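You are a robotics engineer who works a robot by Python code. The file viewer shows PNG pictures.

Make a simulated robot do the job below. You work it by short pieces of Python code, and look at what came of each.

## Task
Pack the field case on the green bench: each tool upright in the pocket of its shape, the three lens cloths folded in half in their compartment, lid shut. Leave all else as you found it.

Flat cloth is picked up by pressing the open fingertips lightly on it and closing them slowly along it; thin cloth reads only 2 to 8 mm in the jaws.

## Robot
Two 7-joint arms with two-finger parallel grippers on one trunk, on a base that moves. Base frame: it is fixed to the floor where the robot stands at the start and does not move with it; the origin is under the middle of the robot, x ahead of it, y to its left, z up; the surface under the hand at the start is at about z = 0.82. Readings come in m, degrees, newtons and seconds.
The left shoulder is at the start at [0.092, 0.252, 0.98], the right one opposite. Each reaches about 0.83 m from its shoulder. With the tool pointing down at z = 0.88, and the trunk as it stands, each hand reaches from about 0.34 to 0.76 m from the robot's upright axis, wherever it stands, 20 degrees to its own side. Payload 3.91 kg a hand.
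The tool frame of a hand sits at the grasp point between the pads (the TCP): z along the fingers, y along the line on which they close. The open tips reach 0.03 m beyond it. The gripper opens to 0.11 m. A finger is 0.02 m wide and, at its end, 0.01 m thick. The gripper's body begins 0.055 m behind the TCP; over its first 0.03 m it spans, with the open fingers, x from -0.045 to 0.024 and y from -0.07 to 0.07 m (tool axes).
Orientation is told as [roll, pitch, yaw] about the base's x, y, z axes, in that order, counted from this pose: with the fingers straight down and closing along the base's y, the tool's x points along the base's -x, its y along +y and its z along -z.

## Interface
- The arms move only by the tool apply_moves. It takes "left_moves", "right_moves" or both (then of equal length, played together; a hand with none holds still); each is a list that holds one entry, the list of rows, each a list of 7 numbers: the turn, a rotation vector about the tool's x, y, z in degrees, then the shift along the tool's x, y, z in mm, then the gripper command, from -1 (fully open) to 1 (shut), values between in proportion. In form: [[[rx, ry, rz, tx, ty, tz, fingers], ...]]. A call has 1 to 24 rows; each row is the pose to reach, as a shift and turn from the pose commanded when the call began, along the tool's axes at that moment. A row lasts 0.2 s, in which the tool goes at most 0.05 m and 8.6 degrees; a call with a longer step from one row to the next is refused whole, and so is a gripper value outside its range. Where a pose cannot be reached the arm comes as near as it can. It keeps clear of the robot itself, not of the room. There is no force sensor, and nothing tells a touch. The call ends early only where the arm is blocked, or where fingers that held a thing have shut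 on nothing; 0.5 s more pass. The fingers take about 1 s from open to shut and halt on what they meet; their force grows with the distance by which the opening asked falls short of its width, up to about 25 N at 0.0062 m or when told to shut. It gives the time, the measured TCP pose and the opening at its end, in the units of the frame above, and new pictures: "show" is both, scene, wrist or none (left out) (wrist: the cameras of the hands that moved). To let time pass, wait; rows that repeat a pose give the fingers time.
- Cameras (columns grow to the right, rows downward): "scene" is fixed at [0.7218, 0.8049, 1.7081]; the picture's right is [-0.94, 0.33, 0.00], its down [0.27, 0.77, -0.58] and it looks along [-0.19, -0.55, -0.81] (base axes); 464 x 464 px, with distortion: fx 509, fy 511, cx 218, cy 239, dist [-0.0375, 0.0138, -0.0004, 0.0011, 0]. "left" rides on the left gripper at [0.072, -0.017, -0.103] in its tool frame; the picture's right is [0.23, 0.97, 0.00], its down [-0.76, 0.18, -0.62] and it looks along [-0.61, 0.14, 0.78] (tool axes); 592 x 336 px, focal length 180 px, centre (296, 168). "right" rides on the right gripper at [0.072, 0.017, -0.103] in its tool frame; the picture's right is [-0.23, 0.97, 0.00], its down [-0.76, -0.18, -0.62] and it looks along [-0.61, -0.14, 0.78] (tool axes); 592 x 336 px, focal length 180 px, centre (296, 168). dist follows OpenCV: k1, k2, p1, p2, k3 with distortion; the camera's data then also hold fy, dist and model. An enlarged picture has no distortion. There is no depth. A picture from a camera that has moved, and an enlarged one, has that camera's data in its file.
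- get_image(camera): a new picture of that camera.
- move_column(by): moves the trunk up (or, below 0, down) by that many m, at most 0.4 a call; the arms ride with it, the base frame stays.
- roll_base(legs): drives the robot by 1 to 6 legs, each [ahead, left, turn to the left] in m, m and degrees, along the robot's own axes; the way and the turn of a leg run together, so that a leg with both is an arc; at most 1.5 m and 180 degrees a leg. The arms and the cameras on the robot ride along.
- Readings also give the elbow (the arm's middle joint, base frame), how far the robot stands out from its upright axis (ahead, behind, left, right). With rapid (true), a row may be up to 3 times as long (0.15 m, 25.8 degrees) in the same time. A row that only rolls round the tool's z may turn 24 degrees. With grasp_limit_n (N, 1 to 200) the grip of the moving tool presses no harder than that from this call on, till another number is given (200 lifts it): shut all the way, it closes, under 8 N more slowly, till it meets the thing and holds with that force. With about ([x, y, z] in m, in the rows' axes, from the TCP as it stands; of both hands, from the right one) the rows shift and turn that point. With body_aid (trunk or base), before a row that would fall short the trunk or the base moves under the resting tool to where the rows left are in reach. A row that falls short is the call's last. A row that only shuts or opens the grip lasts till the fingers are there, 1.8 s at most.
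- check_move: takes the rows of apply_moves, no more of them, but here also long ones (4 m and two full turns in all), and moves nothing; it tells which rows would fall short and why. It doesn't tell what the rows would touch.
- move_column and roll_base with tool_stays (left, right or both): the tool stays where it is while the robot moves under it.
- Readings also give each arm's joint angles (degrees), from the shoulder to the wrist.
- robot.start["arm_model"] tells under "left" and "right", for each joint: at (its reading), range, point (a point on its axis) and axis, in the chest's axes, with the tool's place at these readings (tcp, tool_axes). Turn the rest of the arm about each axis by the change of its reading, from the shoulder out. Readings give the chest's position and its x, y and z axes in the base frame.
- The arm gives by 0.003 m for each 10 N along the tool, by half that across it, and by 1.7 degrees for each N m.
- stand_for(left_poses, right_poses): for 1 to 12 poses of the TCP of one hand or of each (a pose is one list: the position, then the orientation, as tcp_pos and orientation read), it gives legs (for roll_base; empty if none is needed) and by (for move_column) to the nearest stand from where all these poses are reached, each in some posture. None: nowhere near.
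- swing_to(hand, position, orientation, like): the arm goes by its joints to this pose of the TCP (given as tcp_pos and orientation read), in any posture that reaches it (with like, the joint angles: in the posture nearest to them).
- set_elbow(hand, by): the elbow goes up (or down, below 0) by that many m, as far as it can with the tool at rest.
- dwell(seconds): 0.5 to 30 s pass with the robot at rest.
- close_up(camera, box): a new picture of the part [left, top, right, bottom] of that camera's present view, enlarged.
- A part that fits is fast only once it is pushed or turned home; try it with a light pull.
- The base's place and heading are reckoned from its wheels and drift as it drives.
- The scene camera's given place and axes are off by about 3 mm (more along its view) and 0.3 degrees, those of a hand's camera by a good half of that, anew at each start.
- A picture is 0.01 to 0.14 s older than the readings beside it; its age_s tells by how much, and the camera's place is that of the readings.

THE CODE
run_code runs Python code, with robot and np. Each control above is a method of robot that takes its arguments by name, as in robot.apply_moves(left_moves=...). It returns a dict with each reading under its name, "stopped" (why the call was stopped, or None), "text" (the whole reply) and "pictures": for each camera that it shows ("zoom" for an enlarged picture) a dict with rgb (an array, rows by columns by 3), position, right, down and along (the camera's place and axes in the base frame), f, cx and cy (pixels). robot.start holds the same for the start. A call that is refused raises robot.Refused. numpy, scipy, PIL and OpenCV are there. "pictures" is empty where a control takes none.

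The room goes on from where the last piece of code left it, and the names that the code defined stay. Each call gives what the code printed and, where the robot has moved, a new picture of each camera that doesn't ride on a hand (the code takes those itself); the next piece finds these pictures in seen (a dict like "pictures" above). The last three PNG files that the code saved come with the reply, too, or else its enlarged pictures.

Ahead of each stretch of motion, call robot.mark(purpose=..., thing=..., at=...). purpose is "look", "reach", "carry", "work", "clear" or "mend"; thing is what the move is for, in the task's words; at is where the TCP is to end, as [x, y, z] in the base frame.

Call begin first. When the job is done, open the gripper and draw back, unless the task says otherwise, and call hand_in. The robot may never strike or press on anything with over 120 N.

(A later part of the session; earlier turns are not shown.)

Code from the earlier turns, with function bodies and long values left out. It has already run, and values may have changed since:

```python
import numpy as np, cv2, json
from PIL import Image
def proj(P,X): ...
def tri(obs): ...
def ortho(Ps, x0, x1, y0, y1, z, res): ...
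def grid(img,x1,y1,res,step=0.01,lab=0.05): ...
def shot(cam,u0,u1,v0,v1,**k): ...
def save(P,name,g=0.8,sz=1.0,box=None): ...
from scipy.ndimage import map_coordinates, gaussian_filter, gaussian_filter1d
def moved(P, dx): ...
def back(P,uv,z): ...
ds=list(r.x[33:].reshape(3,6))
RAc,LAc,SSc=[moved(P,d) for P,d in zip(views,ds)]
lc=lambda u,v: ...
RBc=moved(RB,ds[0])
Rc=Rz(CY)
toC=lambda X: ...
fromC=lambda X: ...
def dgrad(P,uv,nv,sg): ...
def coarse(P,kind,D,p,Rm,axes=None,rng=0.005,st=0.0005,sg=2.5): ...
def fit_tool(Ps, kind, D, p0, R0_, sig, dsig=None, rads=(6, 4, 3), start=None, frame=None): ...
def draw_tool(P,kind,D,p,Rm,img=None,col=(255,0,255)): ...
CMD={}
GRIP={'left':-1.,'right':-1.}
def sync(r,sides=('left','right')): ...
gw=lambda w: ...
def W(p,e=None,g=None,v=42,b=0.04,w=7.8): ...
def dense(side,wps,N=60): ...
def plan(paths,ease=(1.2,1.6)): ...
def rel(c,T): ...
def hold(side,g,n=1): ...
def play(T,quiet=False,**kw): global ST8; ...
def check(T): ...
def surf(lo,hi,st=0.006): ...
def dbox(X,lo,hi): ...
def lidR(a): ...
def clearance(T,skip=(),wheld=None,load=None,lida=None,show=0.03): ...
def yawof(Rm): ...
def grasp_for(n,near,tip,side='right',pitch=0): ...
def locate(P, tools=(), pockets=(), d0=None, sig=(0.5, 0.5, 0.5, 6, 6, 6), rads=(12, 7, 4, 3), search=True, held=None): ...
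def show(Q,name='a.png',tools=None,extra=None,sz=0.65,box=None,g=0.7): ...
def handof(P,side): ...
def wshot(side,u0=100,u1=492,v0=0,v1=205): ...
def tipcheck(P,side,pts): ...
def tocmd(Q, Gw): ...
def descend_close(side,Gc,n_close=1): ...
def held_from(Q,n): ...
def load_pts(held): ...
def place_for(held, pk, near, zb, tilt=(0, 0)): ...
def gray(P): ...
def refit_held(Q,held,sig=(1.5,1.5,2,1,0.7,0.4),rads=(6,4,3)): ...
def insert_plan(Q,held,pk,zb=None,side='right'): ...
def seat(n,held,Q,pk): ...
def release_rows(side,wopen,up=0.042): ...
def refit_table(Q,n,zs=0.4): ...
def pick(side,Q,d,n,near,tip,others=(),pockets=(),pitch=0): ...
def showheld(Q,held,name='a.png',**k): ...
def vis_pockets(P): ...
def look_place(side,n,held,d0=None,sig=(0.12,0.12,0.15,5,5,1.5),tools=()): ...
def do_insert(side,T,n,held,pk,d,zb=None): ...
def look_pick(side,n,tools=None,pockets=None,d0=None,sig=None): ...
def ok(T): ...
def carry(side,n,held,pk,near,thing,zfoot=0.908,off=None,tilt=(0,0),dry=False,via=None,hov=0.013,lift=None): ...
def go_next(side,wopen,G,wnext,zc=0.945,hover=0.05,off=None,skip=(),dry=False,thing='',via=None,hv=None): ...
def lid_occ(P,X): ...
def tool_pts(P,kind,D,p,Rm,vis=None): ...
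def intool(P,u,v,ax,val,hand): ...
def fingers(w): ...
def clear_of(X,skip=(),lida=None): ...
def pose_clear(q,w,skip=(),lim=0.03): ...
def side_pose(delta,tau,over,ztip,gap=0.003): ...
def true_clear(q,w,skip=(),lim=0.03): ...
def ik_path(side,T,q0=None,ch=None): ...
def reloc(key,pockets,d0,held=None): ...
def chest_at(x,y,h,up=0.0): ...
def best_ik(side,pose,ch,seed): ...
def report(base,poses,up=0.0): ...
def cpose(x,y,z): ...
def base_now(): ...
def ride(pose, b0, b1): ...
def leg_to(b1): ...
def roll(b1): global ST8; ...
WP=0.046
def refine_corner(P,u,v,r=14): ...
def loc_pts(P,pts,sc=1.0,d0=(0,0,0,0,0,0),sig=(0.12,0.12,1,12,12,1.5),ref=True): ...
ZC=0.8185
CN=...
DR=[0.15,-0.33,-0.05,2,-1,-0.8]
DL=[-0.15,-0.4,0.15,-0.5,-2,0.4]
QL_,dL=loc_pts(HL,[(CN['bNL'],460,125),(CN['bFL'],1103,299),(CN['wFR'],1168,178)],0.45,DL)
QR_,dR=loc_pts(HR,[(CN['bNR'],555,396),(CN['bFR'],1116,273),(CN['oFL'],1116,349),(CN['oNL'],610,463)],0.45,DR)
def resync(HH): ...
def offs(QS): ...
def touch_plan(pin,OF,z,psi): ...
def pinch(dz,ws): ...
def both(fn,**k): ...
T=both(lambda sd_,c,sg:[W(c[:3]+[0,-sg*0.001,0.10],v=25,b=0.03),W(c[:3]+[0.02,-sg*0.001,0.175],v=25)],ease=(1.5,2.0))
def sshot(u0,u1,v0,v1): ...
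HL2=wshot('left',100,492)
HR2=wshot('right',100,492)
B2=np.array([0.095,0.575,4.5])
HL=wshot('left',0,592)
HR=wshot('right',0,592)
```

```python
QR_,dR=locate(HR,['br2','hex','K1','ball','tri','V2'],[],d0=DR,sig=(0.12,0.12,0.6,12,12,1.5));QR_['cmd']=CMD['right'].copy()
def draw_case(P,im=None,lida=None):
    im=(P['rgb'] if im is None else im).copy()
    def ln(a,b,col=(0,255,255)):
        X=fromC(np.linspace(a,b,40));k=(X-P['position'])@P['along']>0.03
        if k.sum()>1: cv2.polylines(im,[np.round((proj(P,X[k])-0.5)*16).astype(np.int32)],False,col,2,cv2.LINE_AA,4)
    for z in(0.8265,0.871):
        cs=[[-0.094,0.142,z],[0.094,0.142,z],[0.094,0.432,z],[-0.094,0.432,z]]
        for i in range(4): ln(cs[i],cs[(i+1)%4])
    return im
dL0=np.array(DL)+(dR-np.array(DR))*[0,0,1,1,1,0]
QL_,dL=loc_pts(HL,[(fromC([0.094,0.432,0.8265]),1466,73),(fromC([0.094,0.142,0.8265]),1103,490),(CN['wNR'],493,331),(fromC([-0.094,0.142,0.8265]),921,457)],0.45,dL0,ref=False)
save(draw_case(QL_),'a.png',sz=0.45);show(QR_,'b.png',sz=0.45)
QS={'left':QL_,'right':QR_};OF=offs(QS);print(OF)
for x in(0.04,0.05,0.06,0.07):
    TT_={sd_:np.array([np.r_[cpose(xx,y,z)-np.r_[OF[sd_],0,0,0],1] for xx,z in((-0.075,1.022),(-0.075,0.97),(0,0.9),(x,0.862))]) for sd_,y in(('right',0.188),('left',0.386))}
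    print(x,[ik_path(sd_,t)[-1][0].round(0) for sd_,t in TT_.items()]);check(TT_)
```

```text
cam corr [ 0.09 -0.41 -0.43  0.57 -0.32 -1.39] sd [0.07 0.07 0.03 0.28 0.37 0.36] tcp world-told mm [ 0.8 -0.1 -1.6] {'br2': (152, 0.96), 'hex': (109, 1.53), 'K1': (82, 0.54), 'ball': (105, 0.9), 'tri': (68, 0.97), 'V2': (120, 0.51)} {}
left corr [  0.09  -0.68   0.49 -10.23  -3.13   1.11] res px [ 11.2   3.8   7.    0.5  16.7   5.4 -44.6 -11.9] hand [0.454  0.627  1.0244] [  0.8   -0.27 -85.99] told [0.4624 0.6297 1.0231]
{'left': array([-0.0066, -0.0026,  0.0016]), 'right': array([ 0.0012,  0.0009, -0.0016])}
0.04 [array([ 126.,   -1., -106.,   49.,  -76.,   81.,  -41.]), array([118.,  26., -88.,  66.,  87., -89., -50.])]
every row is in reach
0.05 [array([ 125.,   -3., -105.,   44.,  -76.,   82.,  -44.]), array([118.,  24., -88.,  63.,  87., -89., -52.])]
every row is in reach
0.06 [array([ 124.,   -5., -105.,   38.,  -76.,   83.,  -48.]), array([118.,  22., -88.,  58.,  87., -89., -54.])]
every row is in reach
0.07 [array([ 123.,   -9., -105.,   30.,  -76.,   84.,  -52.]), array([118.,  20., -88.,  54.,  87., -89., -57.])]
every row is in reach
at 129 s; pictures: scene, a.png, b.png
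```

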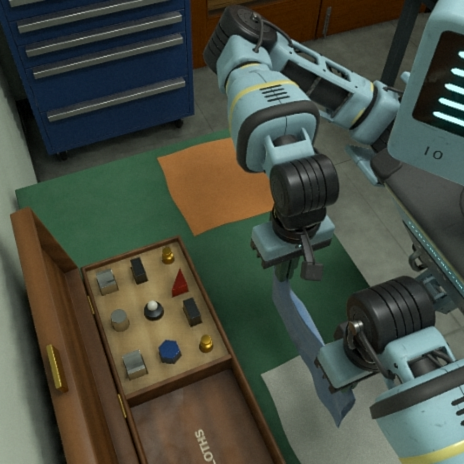

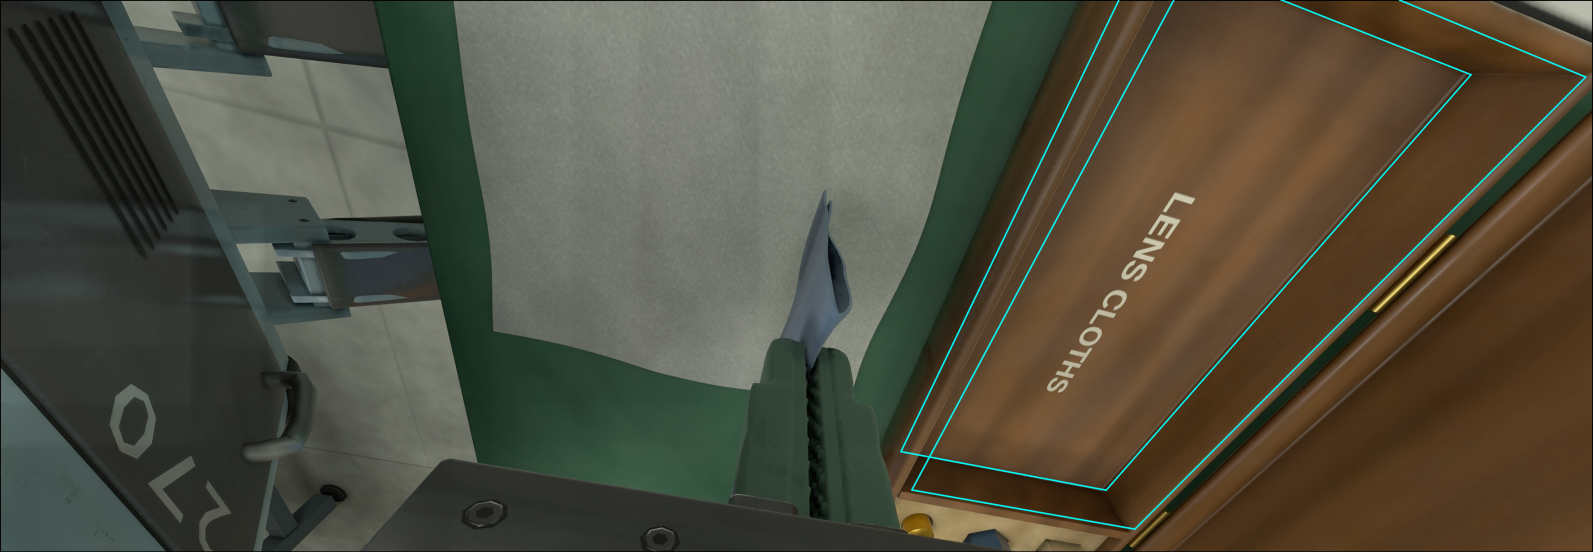

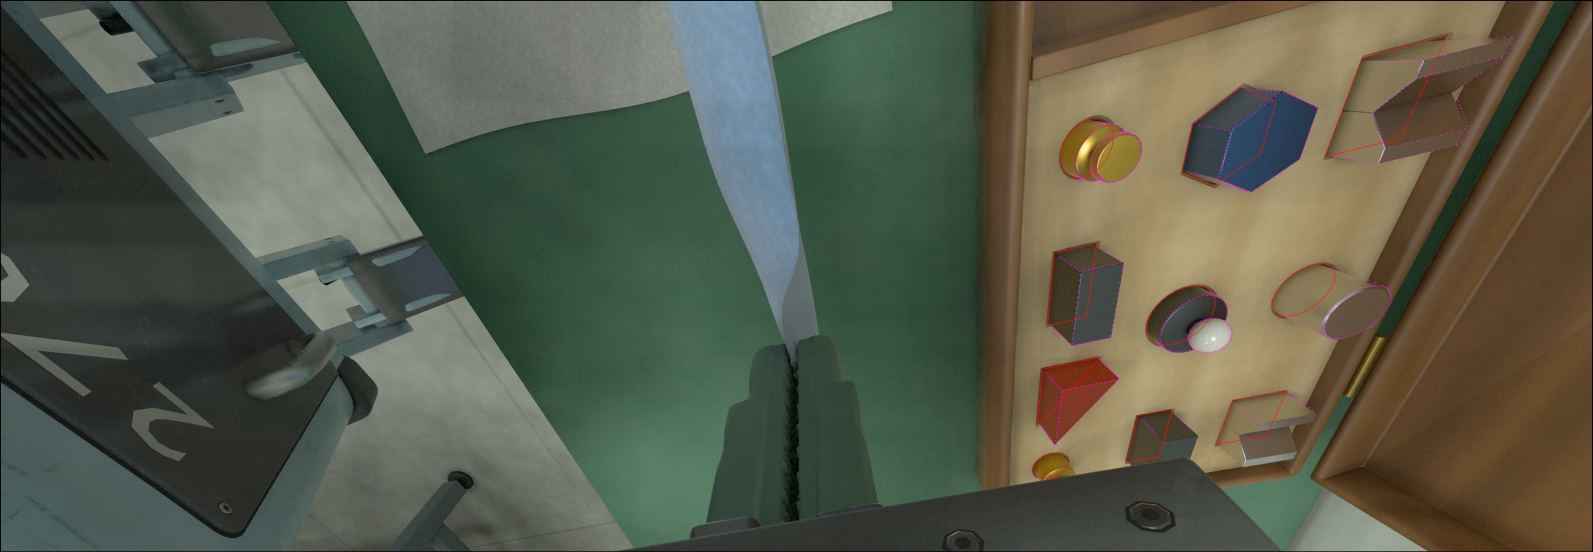

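```python
QL_,dL=loc_pts(HL,[(fromC([0.094,0.432,0.827]),1466,73),(fromC([0.094,0.142,0.827]),1103,490),(CN['wNR'],493,331)],0.45,dL0,ref=False)
print(tri([(QL_,1466/0.45,73/0.45),(RBc,775,612),lc(1311,629)]),tri([(QL_,1190/0.45,195/0.45),(RBc,632,413)]))
QS={'left':QL_,'right':QR_};OF=offs(QS);print(OF)
def lay_plan(xs,zs,vs,bs,ease=(1.5,1.5),yc=0.287,g=None):
    half=np.linalg.norm(CMD['left'][:2]-CMD['right'][:2])/2;om=(OF['left']+OF['right'])/2
    def fn(sd_,c,sg):
        o=np.r_[om[:2],OF[sd_][2]]
        return [W(fromC([x,yc+sg*half,z+0.03])-o,[0,0,-86.5],v=v,b=b,g=None if g is None else g[i]) for i,(x,z,v,b) in enumerate(zip(xs,zs,vs,bs))]
    return both(fn,ease=ease)
def wclear(T,**k): 
    sv={sd_:CMD[sd_].copy() for sd_ in T}
    for sd_ in T: CMD[sd_][:3]+=OF[sd_]
    clearance({sd_:t+np.r_[OF[sd_],0,0,0,0] for sd_,t in T.items()},**k);CMD.update(sv)
T=lay_plan([-0.076,-0.078,0.044],[0.998,0.943,0.834],[24,14,15],[0.012,0.012,0]);wclear(T,wheld=0.003);ok(T);print(len(T['left']))
play(T)
HL2=wshot('left',0,592);HR2=wshot('right',0,592);save(HL2,'a.png',sz=0.45,g=0.6);save(HR2,'b.png',sz=0.45,g=0.6)
```

```text
left corr [-0.13 -0.42  0.47 -3.57 -1.1   1.17] res px [ 1.7 -0.9 -4.   1.1  0.9  1.3] hand [0.4602 0.6286 1.0246] [  0.53  -0.47 -86.01] told [0.4624 0.6297 1.0231]
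(array([0.7549, 0.7922, 0.827 ]), [0.2, 0.2, 0.4]) (array([0.6588, 0.7066, 0.834 ]), [3.0, 3.0])
{'left': array([-0.0004, -0.001 ,  0.0018]), 'right': array([ 0.0012,  0.0009, -0.0016])}
left 23 rows; clearance mm {'floor': np.float64(7.0), 'bench': np.float64(17.0), 'lid': np.float64(26.2)}
right 23 rows; clearance mm {'floor': np.float64(7.0), 'bench': np.float64(17.0)}
every row is in reach
23
t=134.1 left rows=23 pos=[0.7071, 0.7435, 0.8624] ori=[0.0, -0.1, -86.6] w=0.0023 err=[-0.2 -0.   0.2 -0.1 -0.  -0.1] q=[118.3, 25.9, -88.7, 67.4, 87.6, -88.8, -48.9]
t=134.1 right rows=23 pos=[0.7193, 0.5465, 0.8668] ori=[0.2, 0.0, -86.4] w=0.0025 err=[-0.1  0.8  1.2  0.  -0.2  0.1] q=[125.7, -1.9, -105.3, 46.7, -76.3, 81.7, -42.7]
at 134 s; pictures: scene, a.png, b.png
```

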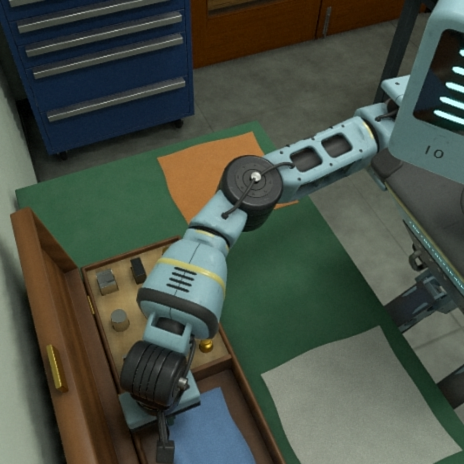

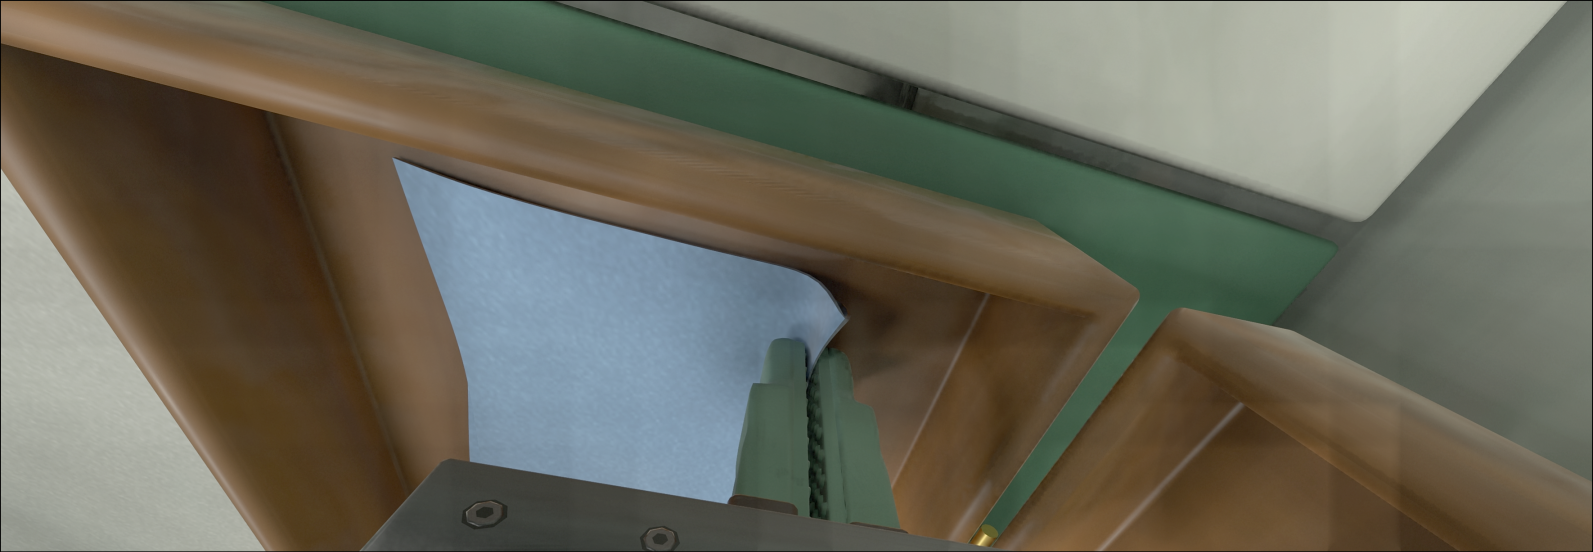

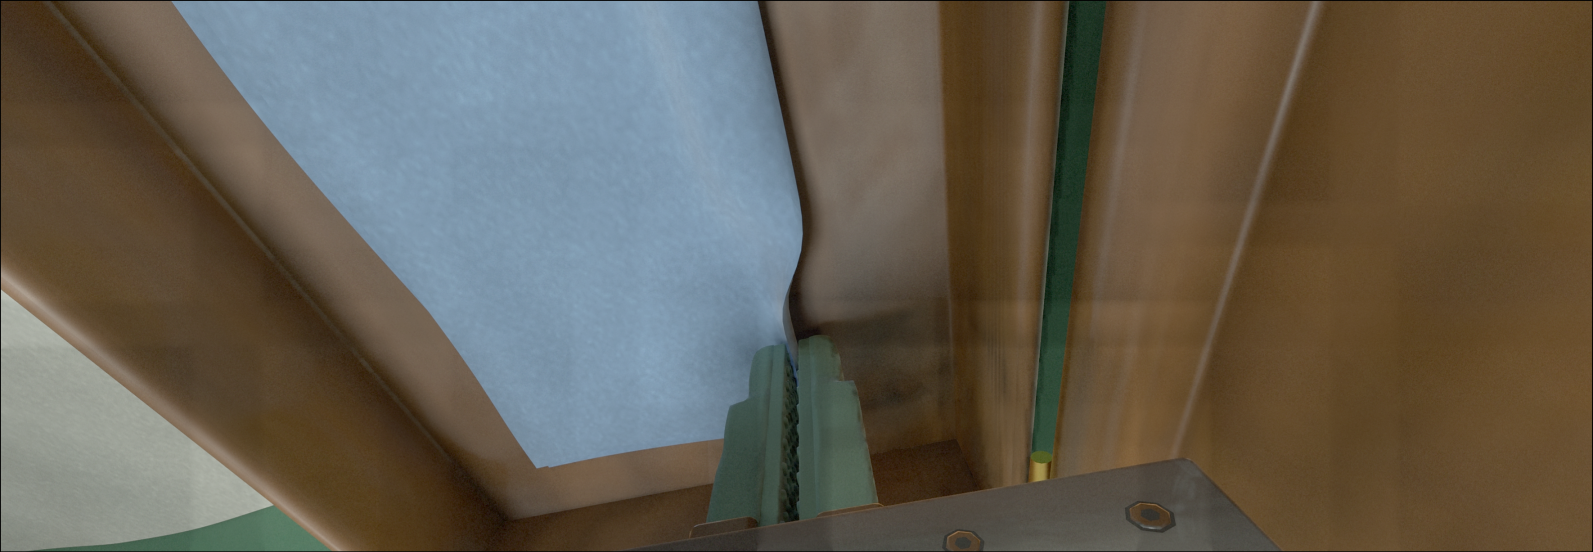

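```python
xC=Rc[:,0]
def release_plan():
    T={}
    for sd_ in('left','right'):
        c=CMD[sd_];T[sd_]=np.array([np.r_[c[:3]+dx*xC+[0,0,dz],c[3:],gw(w)] for dx,dz,w in[(0.002,0.002,0.010),(0.007,0.003,0.019),(0.012,0.004,0.027),(0.016,0.007,0.027),(0.016,0.018,0.027)]])
    return T
def then(T,fn,**k):
    sv={s_:CMD[s_].copy() for s_ in T};sg_=dict(GRIP)
    for s_ in T: CMD[s_]=T[s_][-1,:6].copy();GRIP[s_]=T[s_][-1,6]
    T2=both(fn,**k);CMD.update(sv);GRIP.update(sg_);return {s_:np.vstack([T[s_],T2[s_]]) for s_ in T}
pinW={'right':np.array([0.4095,0.529]),'left':np.array([0.397,0.729])}
TT_=then(release_plan(),lambda sd_,c,sg:[W(c[:3]+[-0.005,0,0.05],b=0.02),W(np.r_[pinW[sd_],0.93],b=0.02),W(np.r_[pinW[sd_],0.85],b=0.0),W(np.r_[pinW[sd_],0.95]),W(np.r_[pinW[sd_]+[0.04,0],1.02])])
check(TT_)
for sd_ in TT_: print(sd_,[q.round(0) for q,el,e in ik_path(sd_,TT_[sd_])[13:20:2]])
```

```text
every row is in reach
left [array([124.,  52., -84., 137.,  98., -95.,  -6.]), array([118.,  54., -89., 144.,  88., -91.,  -0.]), array([121.,  54., -86., 144.,  93., -92.,  -0.]), array([130.,  52., -79., 137., 107., -98.,  -3.])]
right [array([ 142.,   14., -101.,  119.,  -75.,   76.,   11.]), array([ 139.,   11., -106.,  124.,  -83.,   70.,   20.]), array([ 141.,   12., -103.,  124.,  -79.,   72.,   18.]), array([147.,  15., -96., 119., -68.,  79.,  11.])]
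at 134 s; pictures: scene
```

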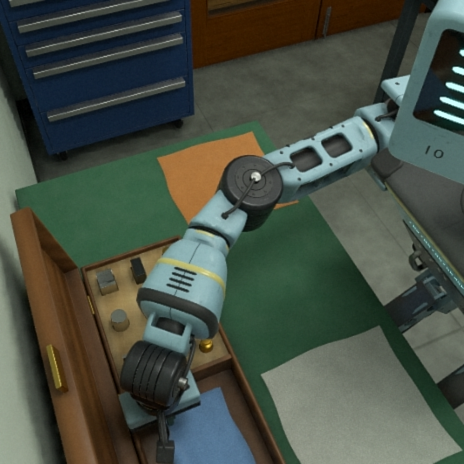

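```python
B3=np.array([0.078,0.503,9.5]);psiW=-86.3
tg={sd_:ride(np.r_[np.r_[pinW[sd_],0.917]-OF[sd_],0,0,psiW],B3,base_now()) for sd_ in pinW};print(tg)
for sd_ in tg: tg[sd_][2]=0.94
T=then(release_plan(),lambda sd_,c,sg:[W(c[:3]+[-0.003,0,0.055],g=gw(0.027),v=30,b=0.025),W(np.r_[c[0]-0.17,(c[1]+tg[sd_][1])/2,0.945],g=gw(WP),b=0.05),W(tg[sd_][:3],tg[sd_][3:])],ease=(0.5,1.5))
wclear(T);ok(T)
robot.mark(purpose='clear',thing='blue lens cloth',at=[0.43,0.63,0.94]);play(T)
robot.mark(purpose='reach',thing='white lens cloth',at=[0.403,0.629,0.849]);roll(B3)
HL=wshot('left',0,592);HR=wshot('right',0,592);resync({'left':HL,'right':HR})
save(HL,'a.png',sz=0.45);save(HR,'b.png',sz=0.45);save(sshot(110,310,340,464),'c.png',g=0.7,sz=1.5)
```

```text
{'right': array([  0.4142,   0.5002,   0.9186,   0.    ,   0.    , -92.2   ]), 'left': array([  0.4242,   0.7022,   0.9152,   0.    ,   0.    , -92.2   ])}
left 16 rows; clearance mm {'case': np.float64(6.9), 'floor': np.float64(7.0), 'bench': np.float64(17.0), 'lid': np.float64(17.3)}
right 16 rows; clearance mm {'case': np.float64(5.1), 'floor': np.float64(7.0), 'lid': np.float64(15.5), 'bench': np.float64(17.0), 'tab': np.float64(29.9)}
every row is in reach
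t=137.8 left rows=16 pos=[0.4239, 0.703, 0.9394] ori=[0.0, -0.3, -92.3] w=0.0457 err=[-0.3  0.8 -0.6 -0.3  0.  -0.1] q=[125.5, 46.8, -82.4, 136.5, 99.6, -94.9, -5.8]
t=137.8 right rows=16 pos=[0.4141, 0.5, 0.94] ori=[0.5, 0.3, -92.3] w=0.0455 err=[-0.1 -0.2  0.   0.3 -0.5 -0.1] q=[145.1, 18.9, -99.9, 127.7, -73.6, 75.0, 20.9]
base [0.079  0.5047 9.7   ] stopped None t 139.0
left [  0.3976   0.7291   0.9394   0.      -0.3    -86.6   ] pred-meas [0.  3.7 0.6 0.  0.3 0.5] w 0.0457
right [  0.4083   0.5264   0.9401   0.4      0.3    -86.6   ] pred-meas [ 0.9  4.5 -0.1 -0.4 -0.3  0.5] w 0.0455
at 139 s; pictures: scene, a.png, b.png, c.png
```

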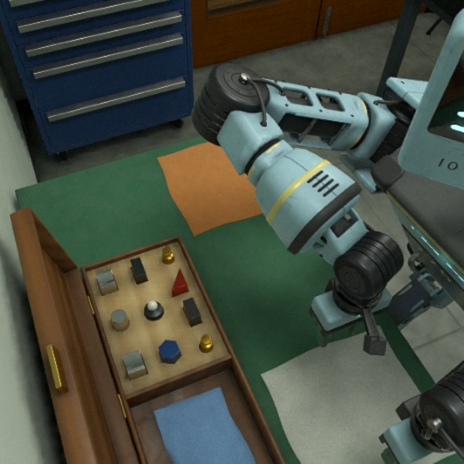

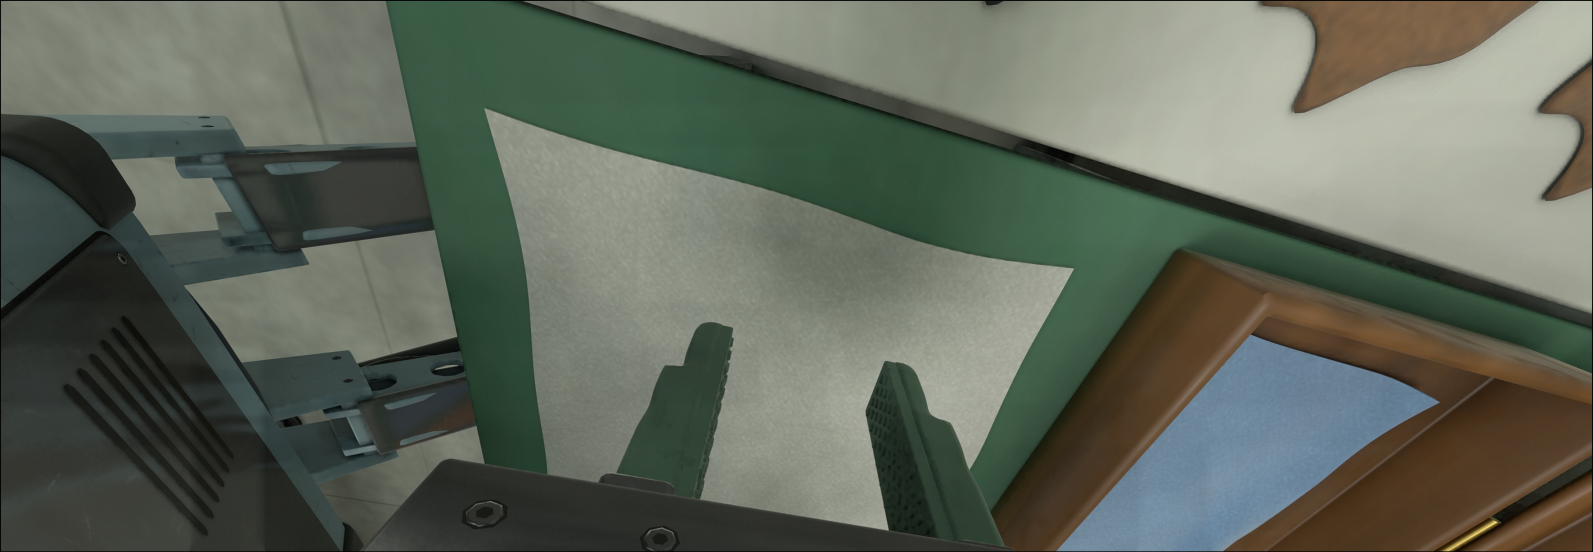

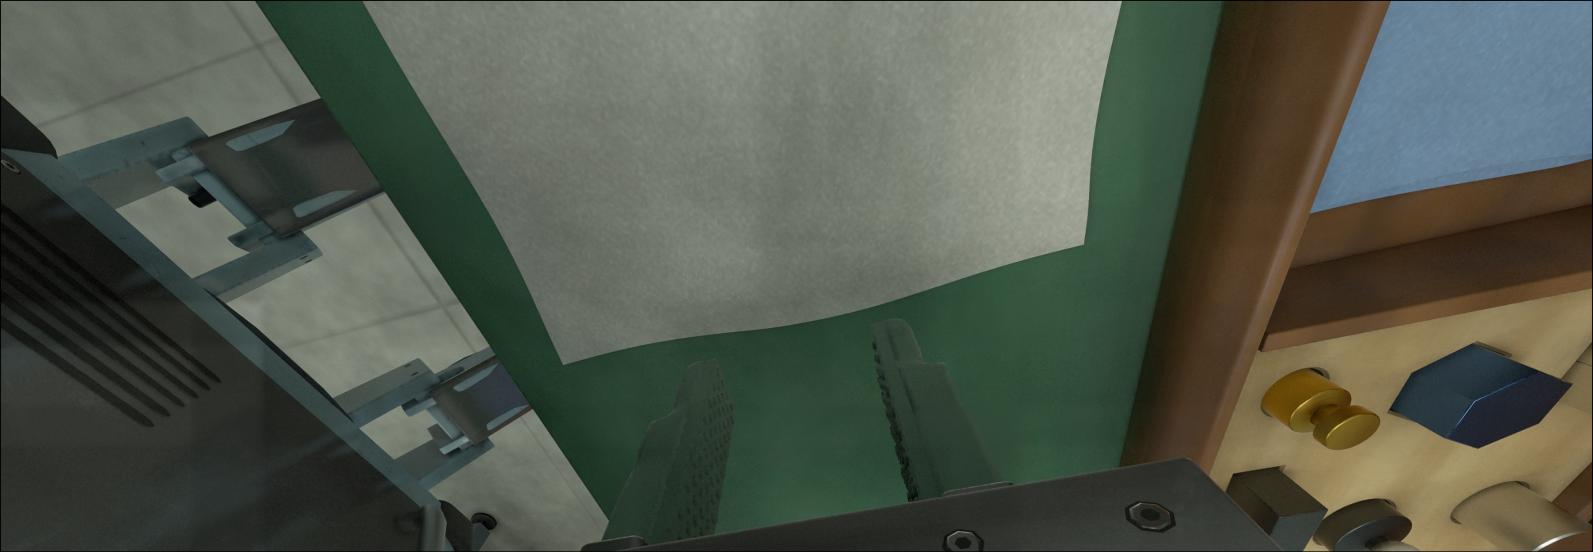

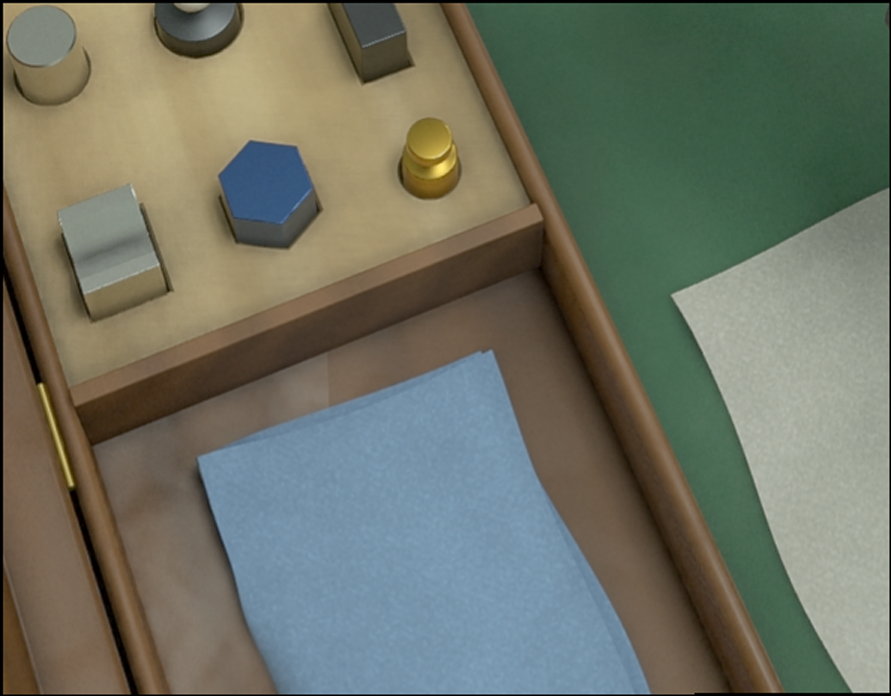

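```python
CN['wFL']=list(back(LAc,np.array([1376,346])/0.8,ZC)[0]);print(CN['wFL'])
QR_,dR=loc_pts(HR,[(CN['wNR'],563,364),(CN['wFR'],1084,244)],0.45,[0.12,-0.35,-0.3,1,-0.5,-1.2])
QR_,dR=locate(HR,['br2','hex'],[],d0=dR,sig=(0.1,0.1,0.15,1.5,1.5,1.0),search=False,rads=(8,5,3));QR_['cmd']=CMD['right'].copy()
QL_,dL=loc_pts(HL,[(CN['wNL'],485,108),(CN['wFL'],1075,268)],0.45,[-0.15,-0.4,0.4,-2,-1,0.3])
QS={'left':QL_,'right':QR_};OF=offs(QS);print(OF)
def edge_x(Q,y,x0,x1,z=ZC):
    xs=np.arange(x0,x1,0.0002);uv=proj(Q,np.c_[xs,np.full(len(xs),y),np.full(len(xs),z)])-0.5
    pr=np.stack([map_coordinates(Q['rgb'][...,c_].astype(float),[uv[:,1],uv[:,0]],order=1) for c_ in range(3)],1);g=np.linalg.norm(gaussian_filter1d(pr,3,axis=0,order=1),axis=1);return xs[np.argmax(g)]
def edge_y(Q,x,y0,y1,z=ZC):
    ys=np.arange(y0,y1,0.0002);uv=proj(Q,np.c_[np.full(len(ys),x),ys,np.full(len(ys),z)])-0.5
    pr=np.stack([map_coordinates(Q['rgb'][...,c_].astype(float),[uv[:,1],uv[:,0]],order=1) for c_ in range(3)],1);g=np.linalg.norm(gaussian_filter1d(pr,3,axis=0,order=1),axis=1);return ys[np.argmax(g)]
yl=edge_y(QL_,0.396,0.74,0.772);yr=edge_y(QR_,0.41,0.49,0.52);print(yl,yr)
def mid(Q,y,xn,xf,sk=0.0):
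    a=edge_x(Q,y-sk,xn-0.012,xn+0.012);b=edge_x(Q,y+sk,xf-0.012,xf+0.012);print('edges',a,b,b-a);return np.array([(a+b)/2,y])
pinW={'left':mid(QL_,yl-0.026,0.271,0.522,0.007),'right':mid(QR_,yr+0.026,0.285,0.535,0.007)};print(pinW)
psiW=np.degrees(np.arctan2(*(pinW['left']-pinW['right'])[::-1]))-180;print(psiW)
O=ortho([QL_],0.24,0.56,0.60,0.80,ZC,0.0005);O2=ortho([QR_],0.24,0.56,0.45,0.65,ZC,0.0005)
Image.fromarray(np.hstack([grid(O,0.56,0.80,0.0005),grid(O2,0.56,0.65,0.0005)])).save('a.png')
```

```text
[np.float64(0.5178600132885749), np.float64(0.7678131294234174), np.float64(0.8185)]
right corr [ 0.12 -0.35 -0.22  0.22 -0.65 -1.35] res px [ 0.2 -0.  -0.2 -0.1] hand [0.4086 0.5257 0.9385] [  0.73   0.27 -86.8 ] told [0.408  0.5261 0.9401]
cam corr [ 0.14 -0.43 -0.44  0.12  1.57 -1.49] sd [0.09 0.08 0.09 0.5  0.61 0.6 ] tcp world-told mm [ 0.3  1.9 -1.8] {'br2': (55, 1.21), 'hex': (114, 0.86)} {}
left corr [-0.15 -0.4   0.83 -2.8   0.93  0.19] res px [ 0.   0.2 -0.1 -0.4] hand [0.3971 0.7295 0.9406] [  0.35  -0.63 -85.77] told [0.3981 0.7285 0.9401]
{'left': array([0.0008, 0.0011, 0.0009]), 'right': array([ 0.0009,  0.0028, -0.0017])}
0.757599999999998 0.5055999999999983
edges 0.27299999999999847 0.5207999999999988 0.24780000000000035
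edges 0.28499999999999864 0.5349999999999987 0.25000000000000006
{'left': array([0.3969, 0.7316]), 'right': array([0.41  , 0.5316])}
-86.25247959075416
at 139 s; pictures: a.png
```

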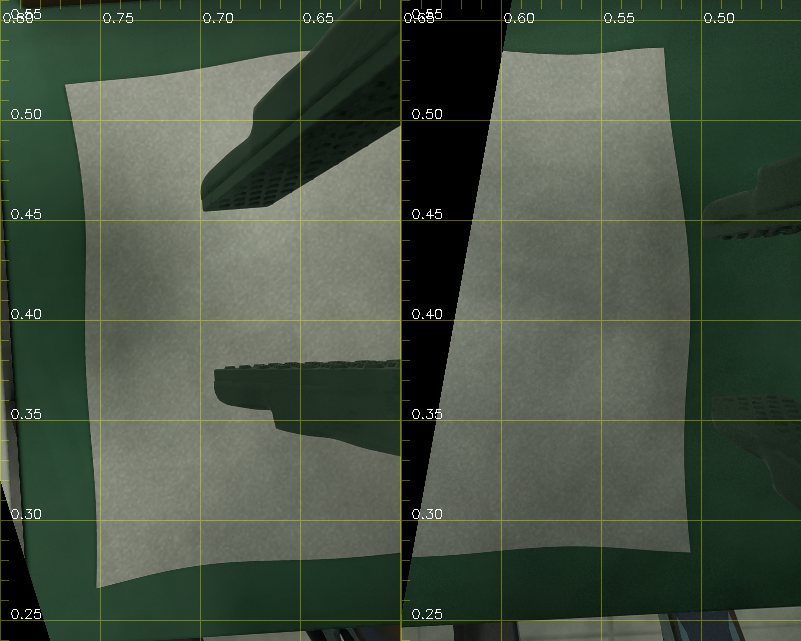

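```python
def touch_and_pinch(pin,psi,zt={'left':0.8478,'right':0.8492}):
    T=plan({sd_:[W(np.r_[pin[sd_]-OF[sd_][:2],zt[sd_]+0.012],[0,0,psi],v=28,b=0.004),W(np.r_[pin[sd_]-OF[sd_][:2],zt[sd_]],v=6)] for sd_ in pin},ease=(0.8,1.0));ok(T);r=play(T)
    dz={sd_:float(np.clip((r[sd_+'_tcp_pos'][2]-CMD[sd_][2])-0.0016,-0.002,0.003)) for sd_ in pin};print('adjust',dz)
    play(pinch(dz,[0.042,0.037,0.032,0.027,0.022,0.017,0.012,0.006,0]))
touch_and_pinch(pinW,psiW)
HL2=wshot('left',0,592);HR2=wshot('right',0,592);save(HL2,'a.png',sz=0.4);save(HR2,'b.png',sz=0.4)
```

```text
every row is in reach
t=140.5 left rows=6 pos=[0.3965, 0.7303, 0.8499] ori=[0.0, -0.3, -86.1] w=0.0457 err=[ 0.4 -0.2  2.1 -0.3 -0.   0.2] q=[114.4, 47.5, -90.3, 137.3, 82.7, -89.4, -5.8]
t=140.5 right rows=6 pos=[0.4097, 0.5295, 0.8505] ori=[0.2, 0.2, -86.0] w=0.0454 err=[ 0.6  0.7  1.3  0.2 -0.2  0.3] q=[136.4, 15.3, -109.9, 127.3, -88.0, 68.7, 24.7]
adjust {'left': 0.0004999999999999907, 'right': -0.0002999999999999212}
t=144.3 left rows=9 pos=[0.3962, 0.73, 0.8499] ori=[0.2, -0.4, -86.2] w=0.0024 err=[ 0.1 -0.5  1.6 -0.4 -0.2  0.1] q=[114.3, 47.5, -90.3, 137.4, 82.5, -89.4, -5.8]
t=144.3 right rows=9 pos=[0.4098, 0.53, 0.8505] ori=[0.4, 0.8, -86.1] w=0.0026 err=[ 0.7  1.2  1.6  0.8 -0.3  0.1] q=[136.3, 15.7, -109.8, 127.6, -88.6, 68.4, 25.0]
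at 144 s; pictures: scene, a.png, b.png
```

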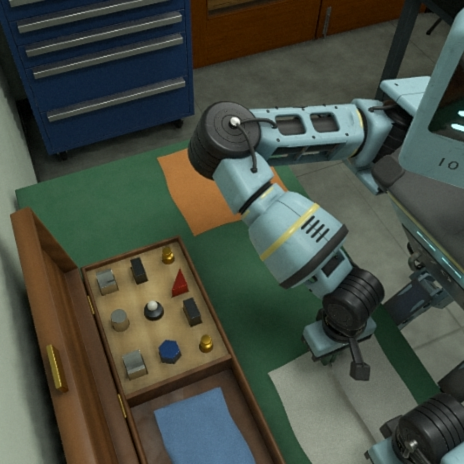

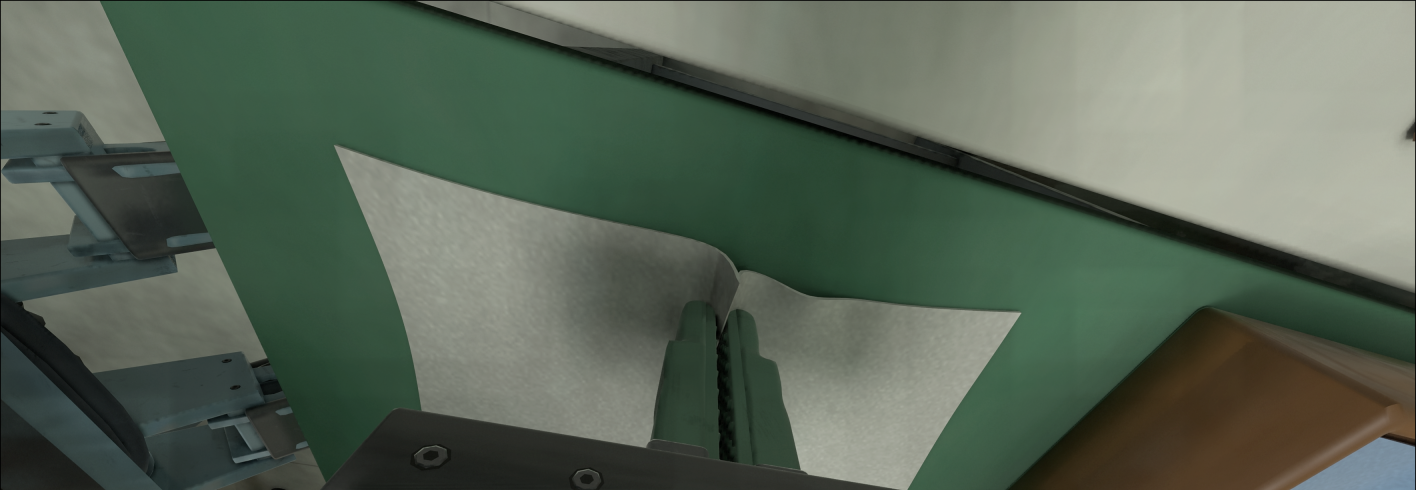

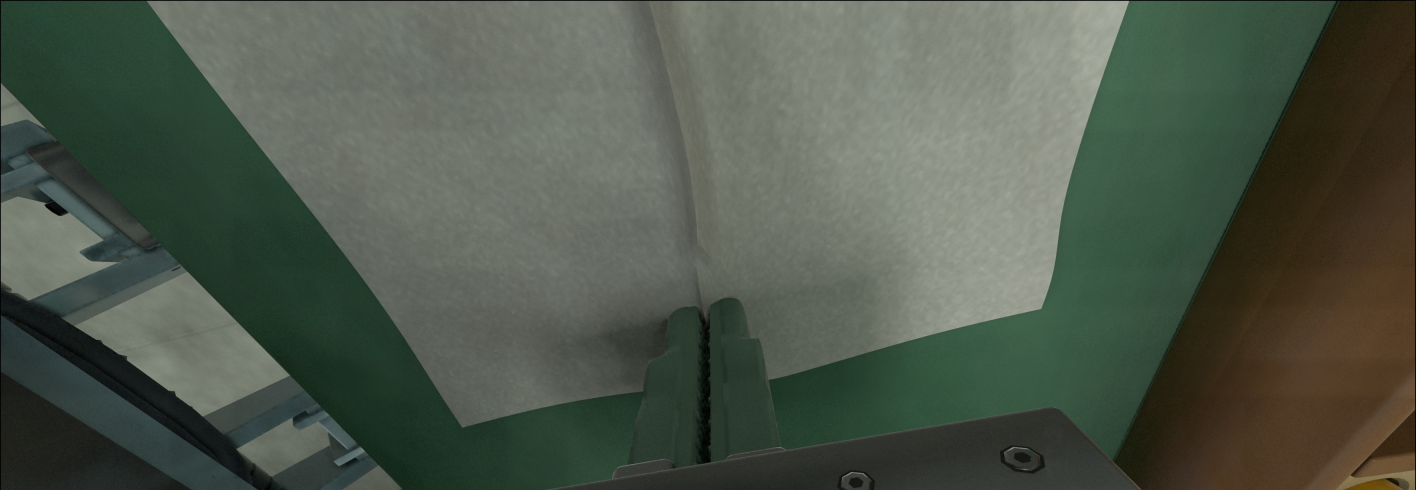

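```python
SC1=sshot(110,310,340,464);print([toC(back(SC1,np.array(uv)/1.5,0.831)[0]) for uv in((492,350),(198,457),(645,690),(275,690))])
print(back(moved(HL2,dL),np.array([[334,145],[1022,312]])/0.4,ZC),back(moved(HR2,dR),np.array([[463,427],[1042,309]])/0.4,ZC))
for sd_,sg in(('left',1),('right',-1)): pass
half=np.linalg.norm(CMD['left'][:2]-CMD['right'][:2])/2-0.001;om=(OF['left']+OF['right'])/2
T=both(lambda sd_,c,sg:[W(c[:3]+[0,-sg*0.001,0.115],v=25,b=0.025),W(c[:3]+[0.03,-sg*0.001,0.18],v=25,b=0.04),W(fromC([-0.079,0.287+sg*half,1.029])-np.r_[om[:2],OF[sd_][2]],[0,0,-86.5],v=24)],ease=(1.5,2.5));ok(T);wclear(T,wheld=0.003)
robot.mark(purpose='carry',thing='white lens cloth',at=[0.70,0.643,0.868])
play(T)
HL2=wshot('left',0,592);HR2=wshot('right',0,592)
Qx=moved(HL2,dL);save(draw_case(Qx),'a.png',sz=0.45);save(draw_case(moved(HR2,dR)),'b.png',sz=0.45);save(sshot(130,330,300,464),'c.png',g=0.7,sz=1.2)
```

```text
[array([-0.0624,  0.1679,  0.831 ]), array([0.0582, 0.163 , 0.831 ]), array([-0.0648,  0.3052,  0.831 ]), array([0.0592, 0.2534, 0.831 ])]
[[0.2815 0.7524 0.8185]
 [0.4972 0.768  0.8185]] [[0.3031 0.506  0.8185]
 [0.5233 0.5202 0.8185]]
every row is in reach
left 16 rows; clearance mm {'bench': np.float64(2.2)}
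right 16 rows; clearance mm {'bench': np.float64(0.2)}
t=147.8 left rows=16 pos=[0.5838, 0.7359, 1.0278] ori=[-0.2, -0.4, -86.6] w=0.0024 err=[-0.2  0.9 -0.3 -0.4  0.2 -0.1] q=[134.0, 30.2, -83.3, 90.0, 101.5, -102.6, -34.3]
t=147.8 right rows=16 pos=[0.5961, 0.5354, 1.0319] ori=[0.3, 0.4, -86.1] w=0.0025 err=[-0.1  0.1  1.2  0.4 -0.3  0.4] q=[145.0, 19.0, -96.9, 88.1, -68.0, 91.3, -16.2]
at 150 s; pictures: scene, a.png, b.png, c.png
```

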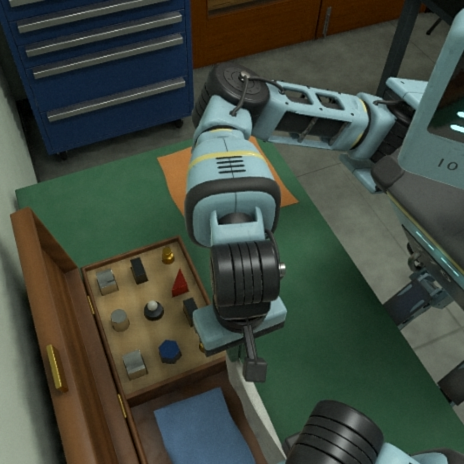

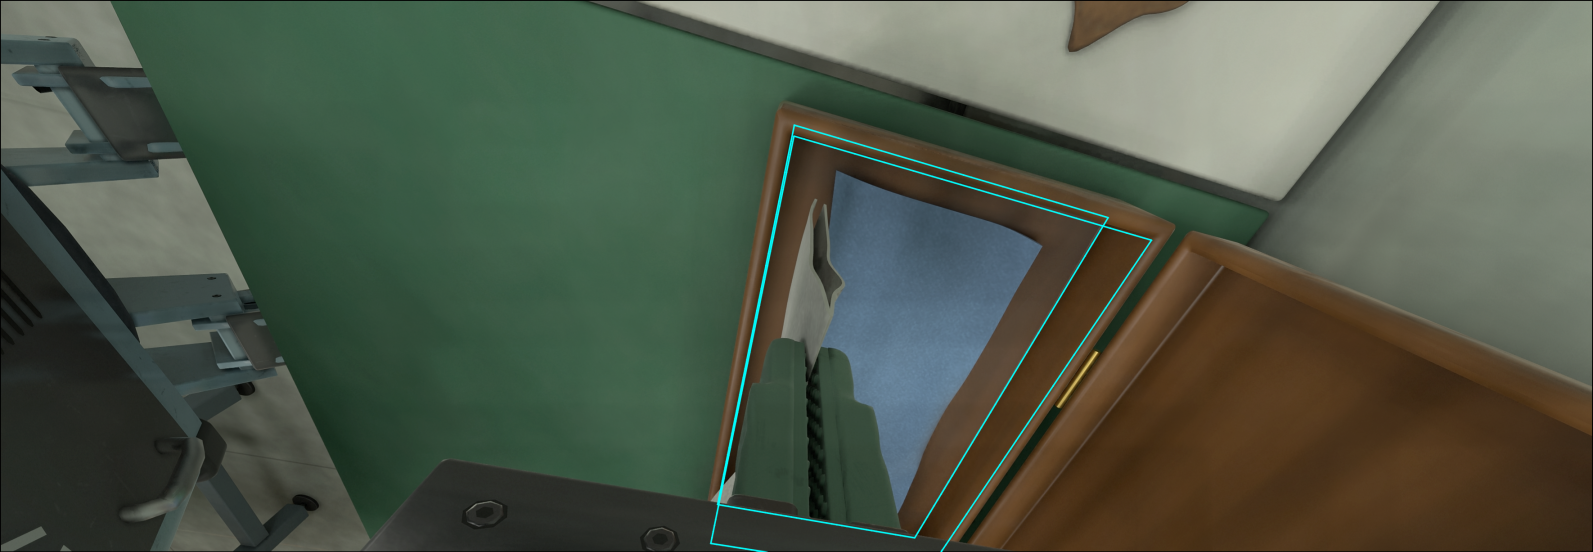

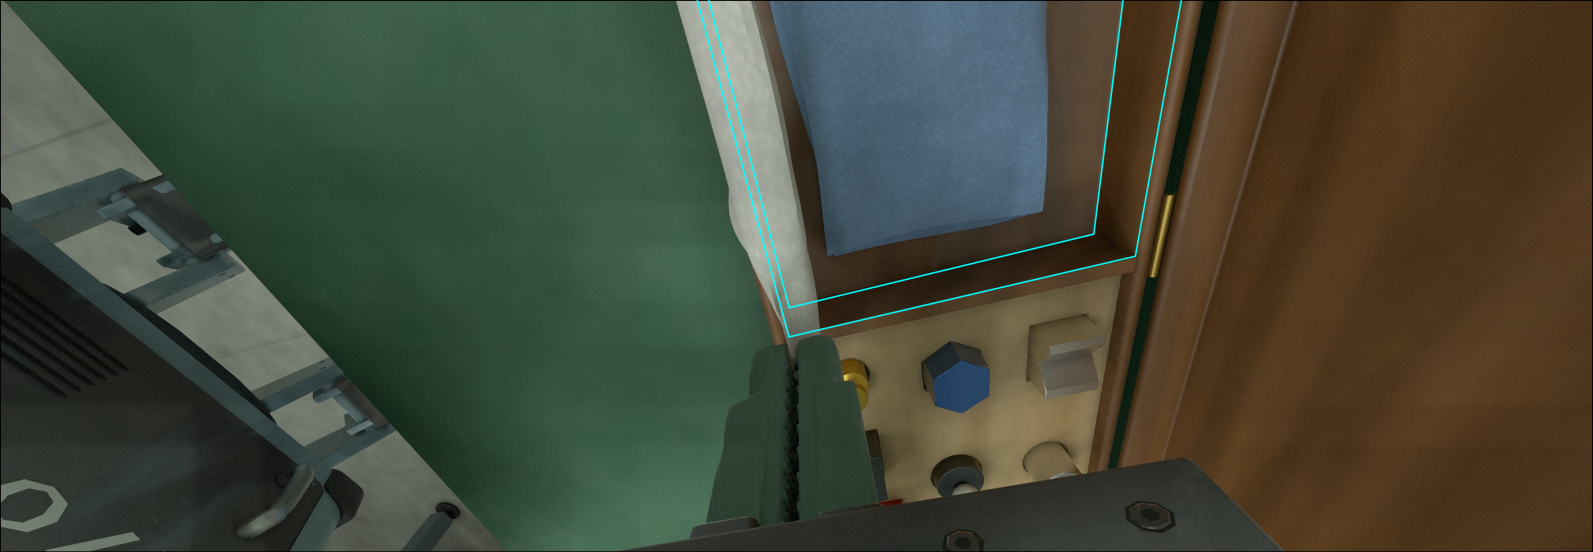

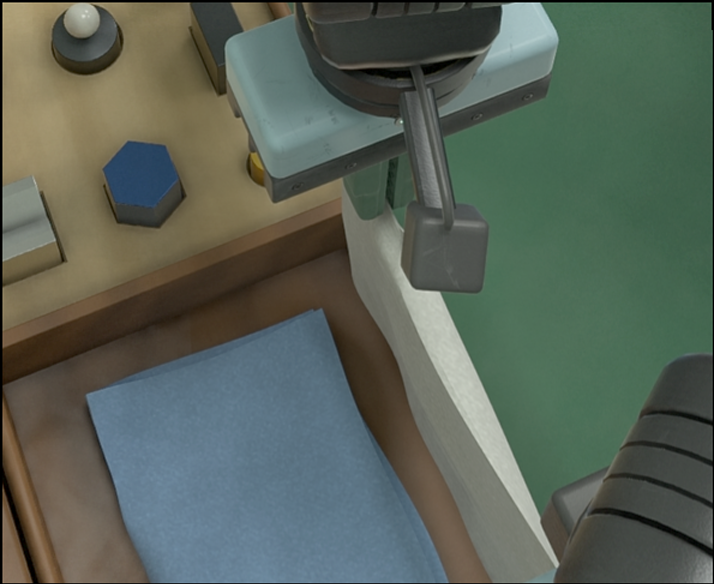

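```python
T=lay_plan([-0.076,-0.077,0.041],[0.99,0.945,0.840],[14,14,15],[0.003,0.012,0]);wclear(T,wheld=0.003);ok(T)
play(T)
HL2=wshot('left',0,592);HR2=wshot('right',0,592);save(HL2,'a.png',sz=0.45,g=0.6);save(HR2,'b.png',sz=0.45,g=0.6)
```

```text
left 16 rows; clearance mm {'floor': np.float64(13.0), 'bench': np.float64(23.0), 'lid': np.float64(27.0)}
right 16 rows; clearance mm {'floor': np.float64(13.0), 'bench': np.float64(23.0)}
every row is in reach
t=153.2 left rows=16 pos=[0.7034, 0.7425, 0.8682] ori=[-0.1, -0.4, -86.7] w=0.0024 err=[-0.4  0.2 -0.9 -0.4  0.1 -0.2] q=[120.4, 15.0, -91.1, 55.9, 90.3, -88.2, -55.3]
t=153.2 right rows=16 pos=[0.7162, 0.5434, 0.8733] ori=[0.3, 0.3, -86.6] w=0.0025 err=[ 0.2  0.8  1.6  0.3 -0.3 -0.1] q=[126.8, 9.1, -103.2, 58.3, -79.0, 82.0, -36.0]
at 153 s; pictures: scene, a.png, b.png
```

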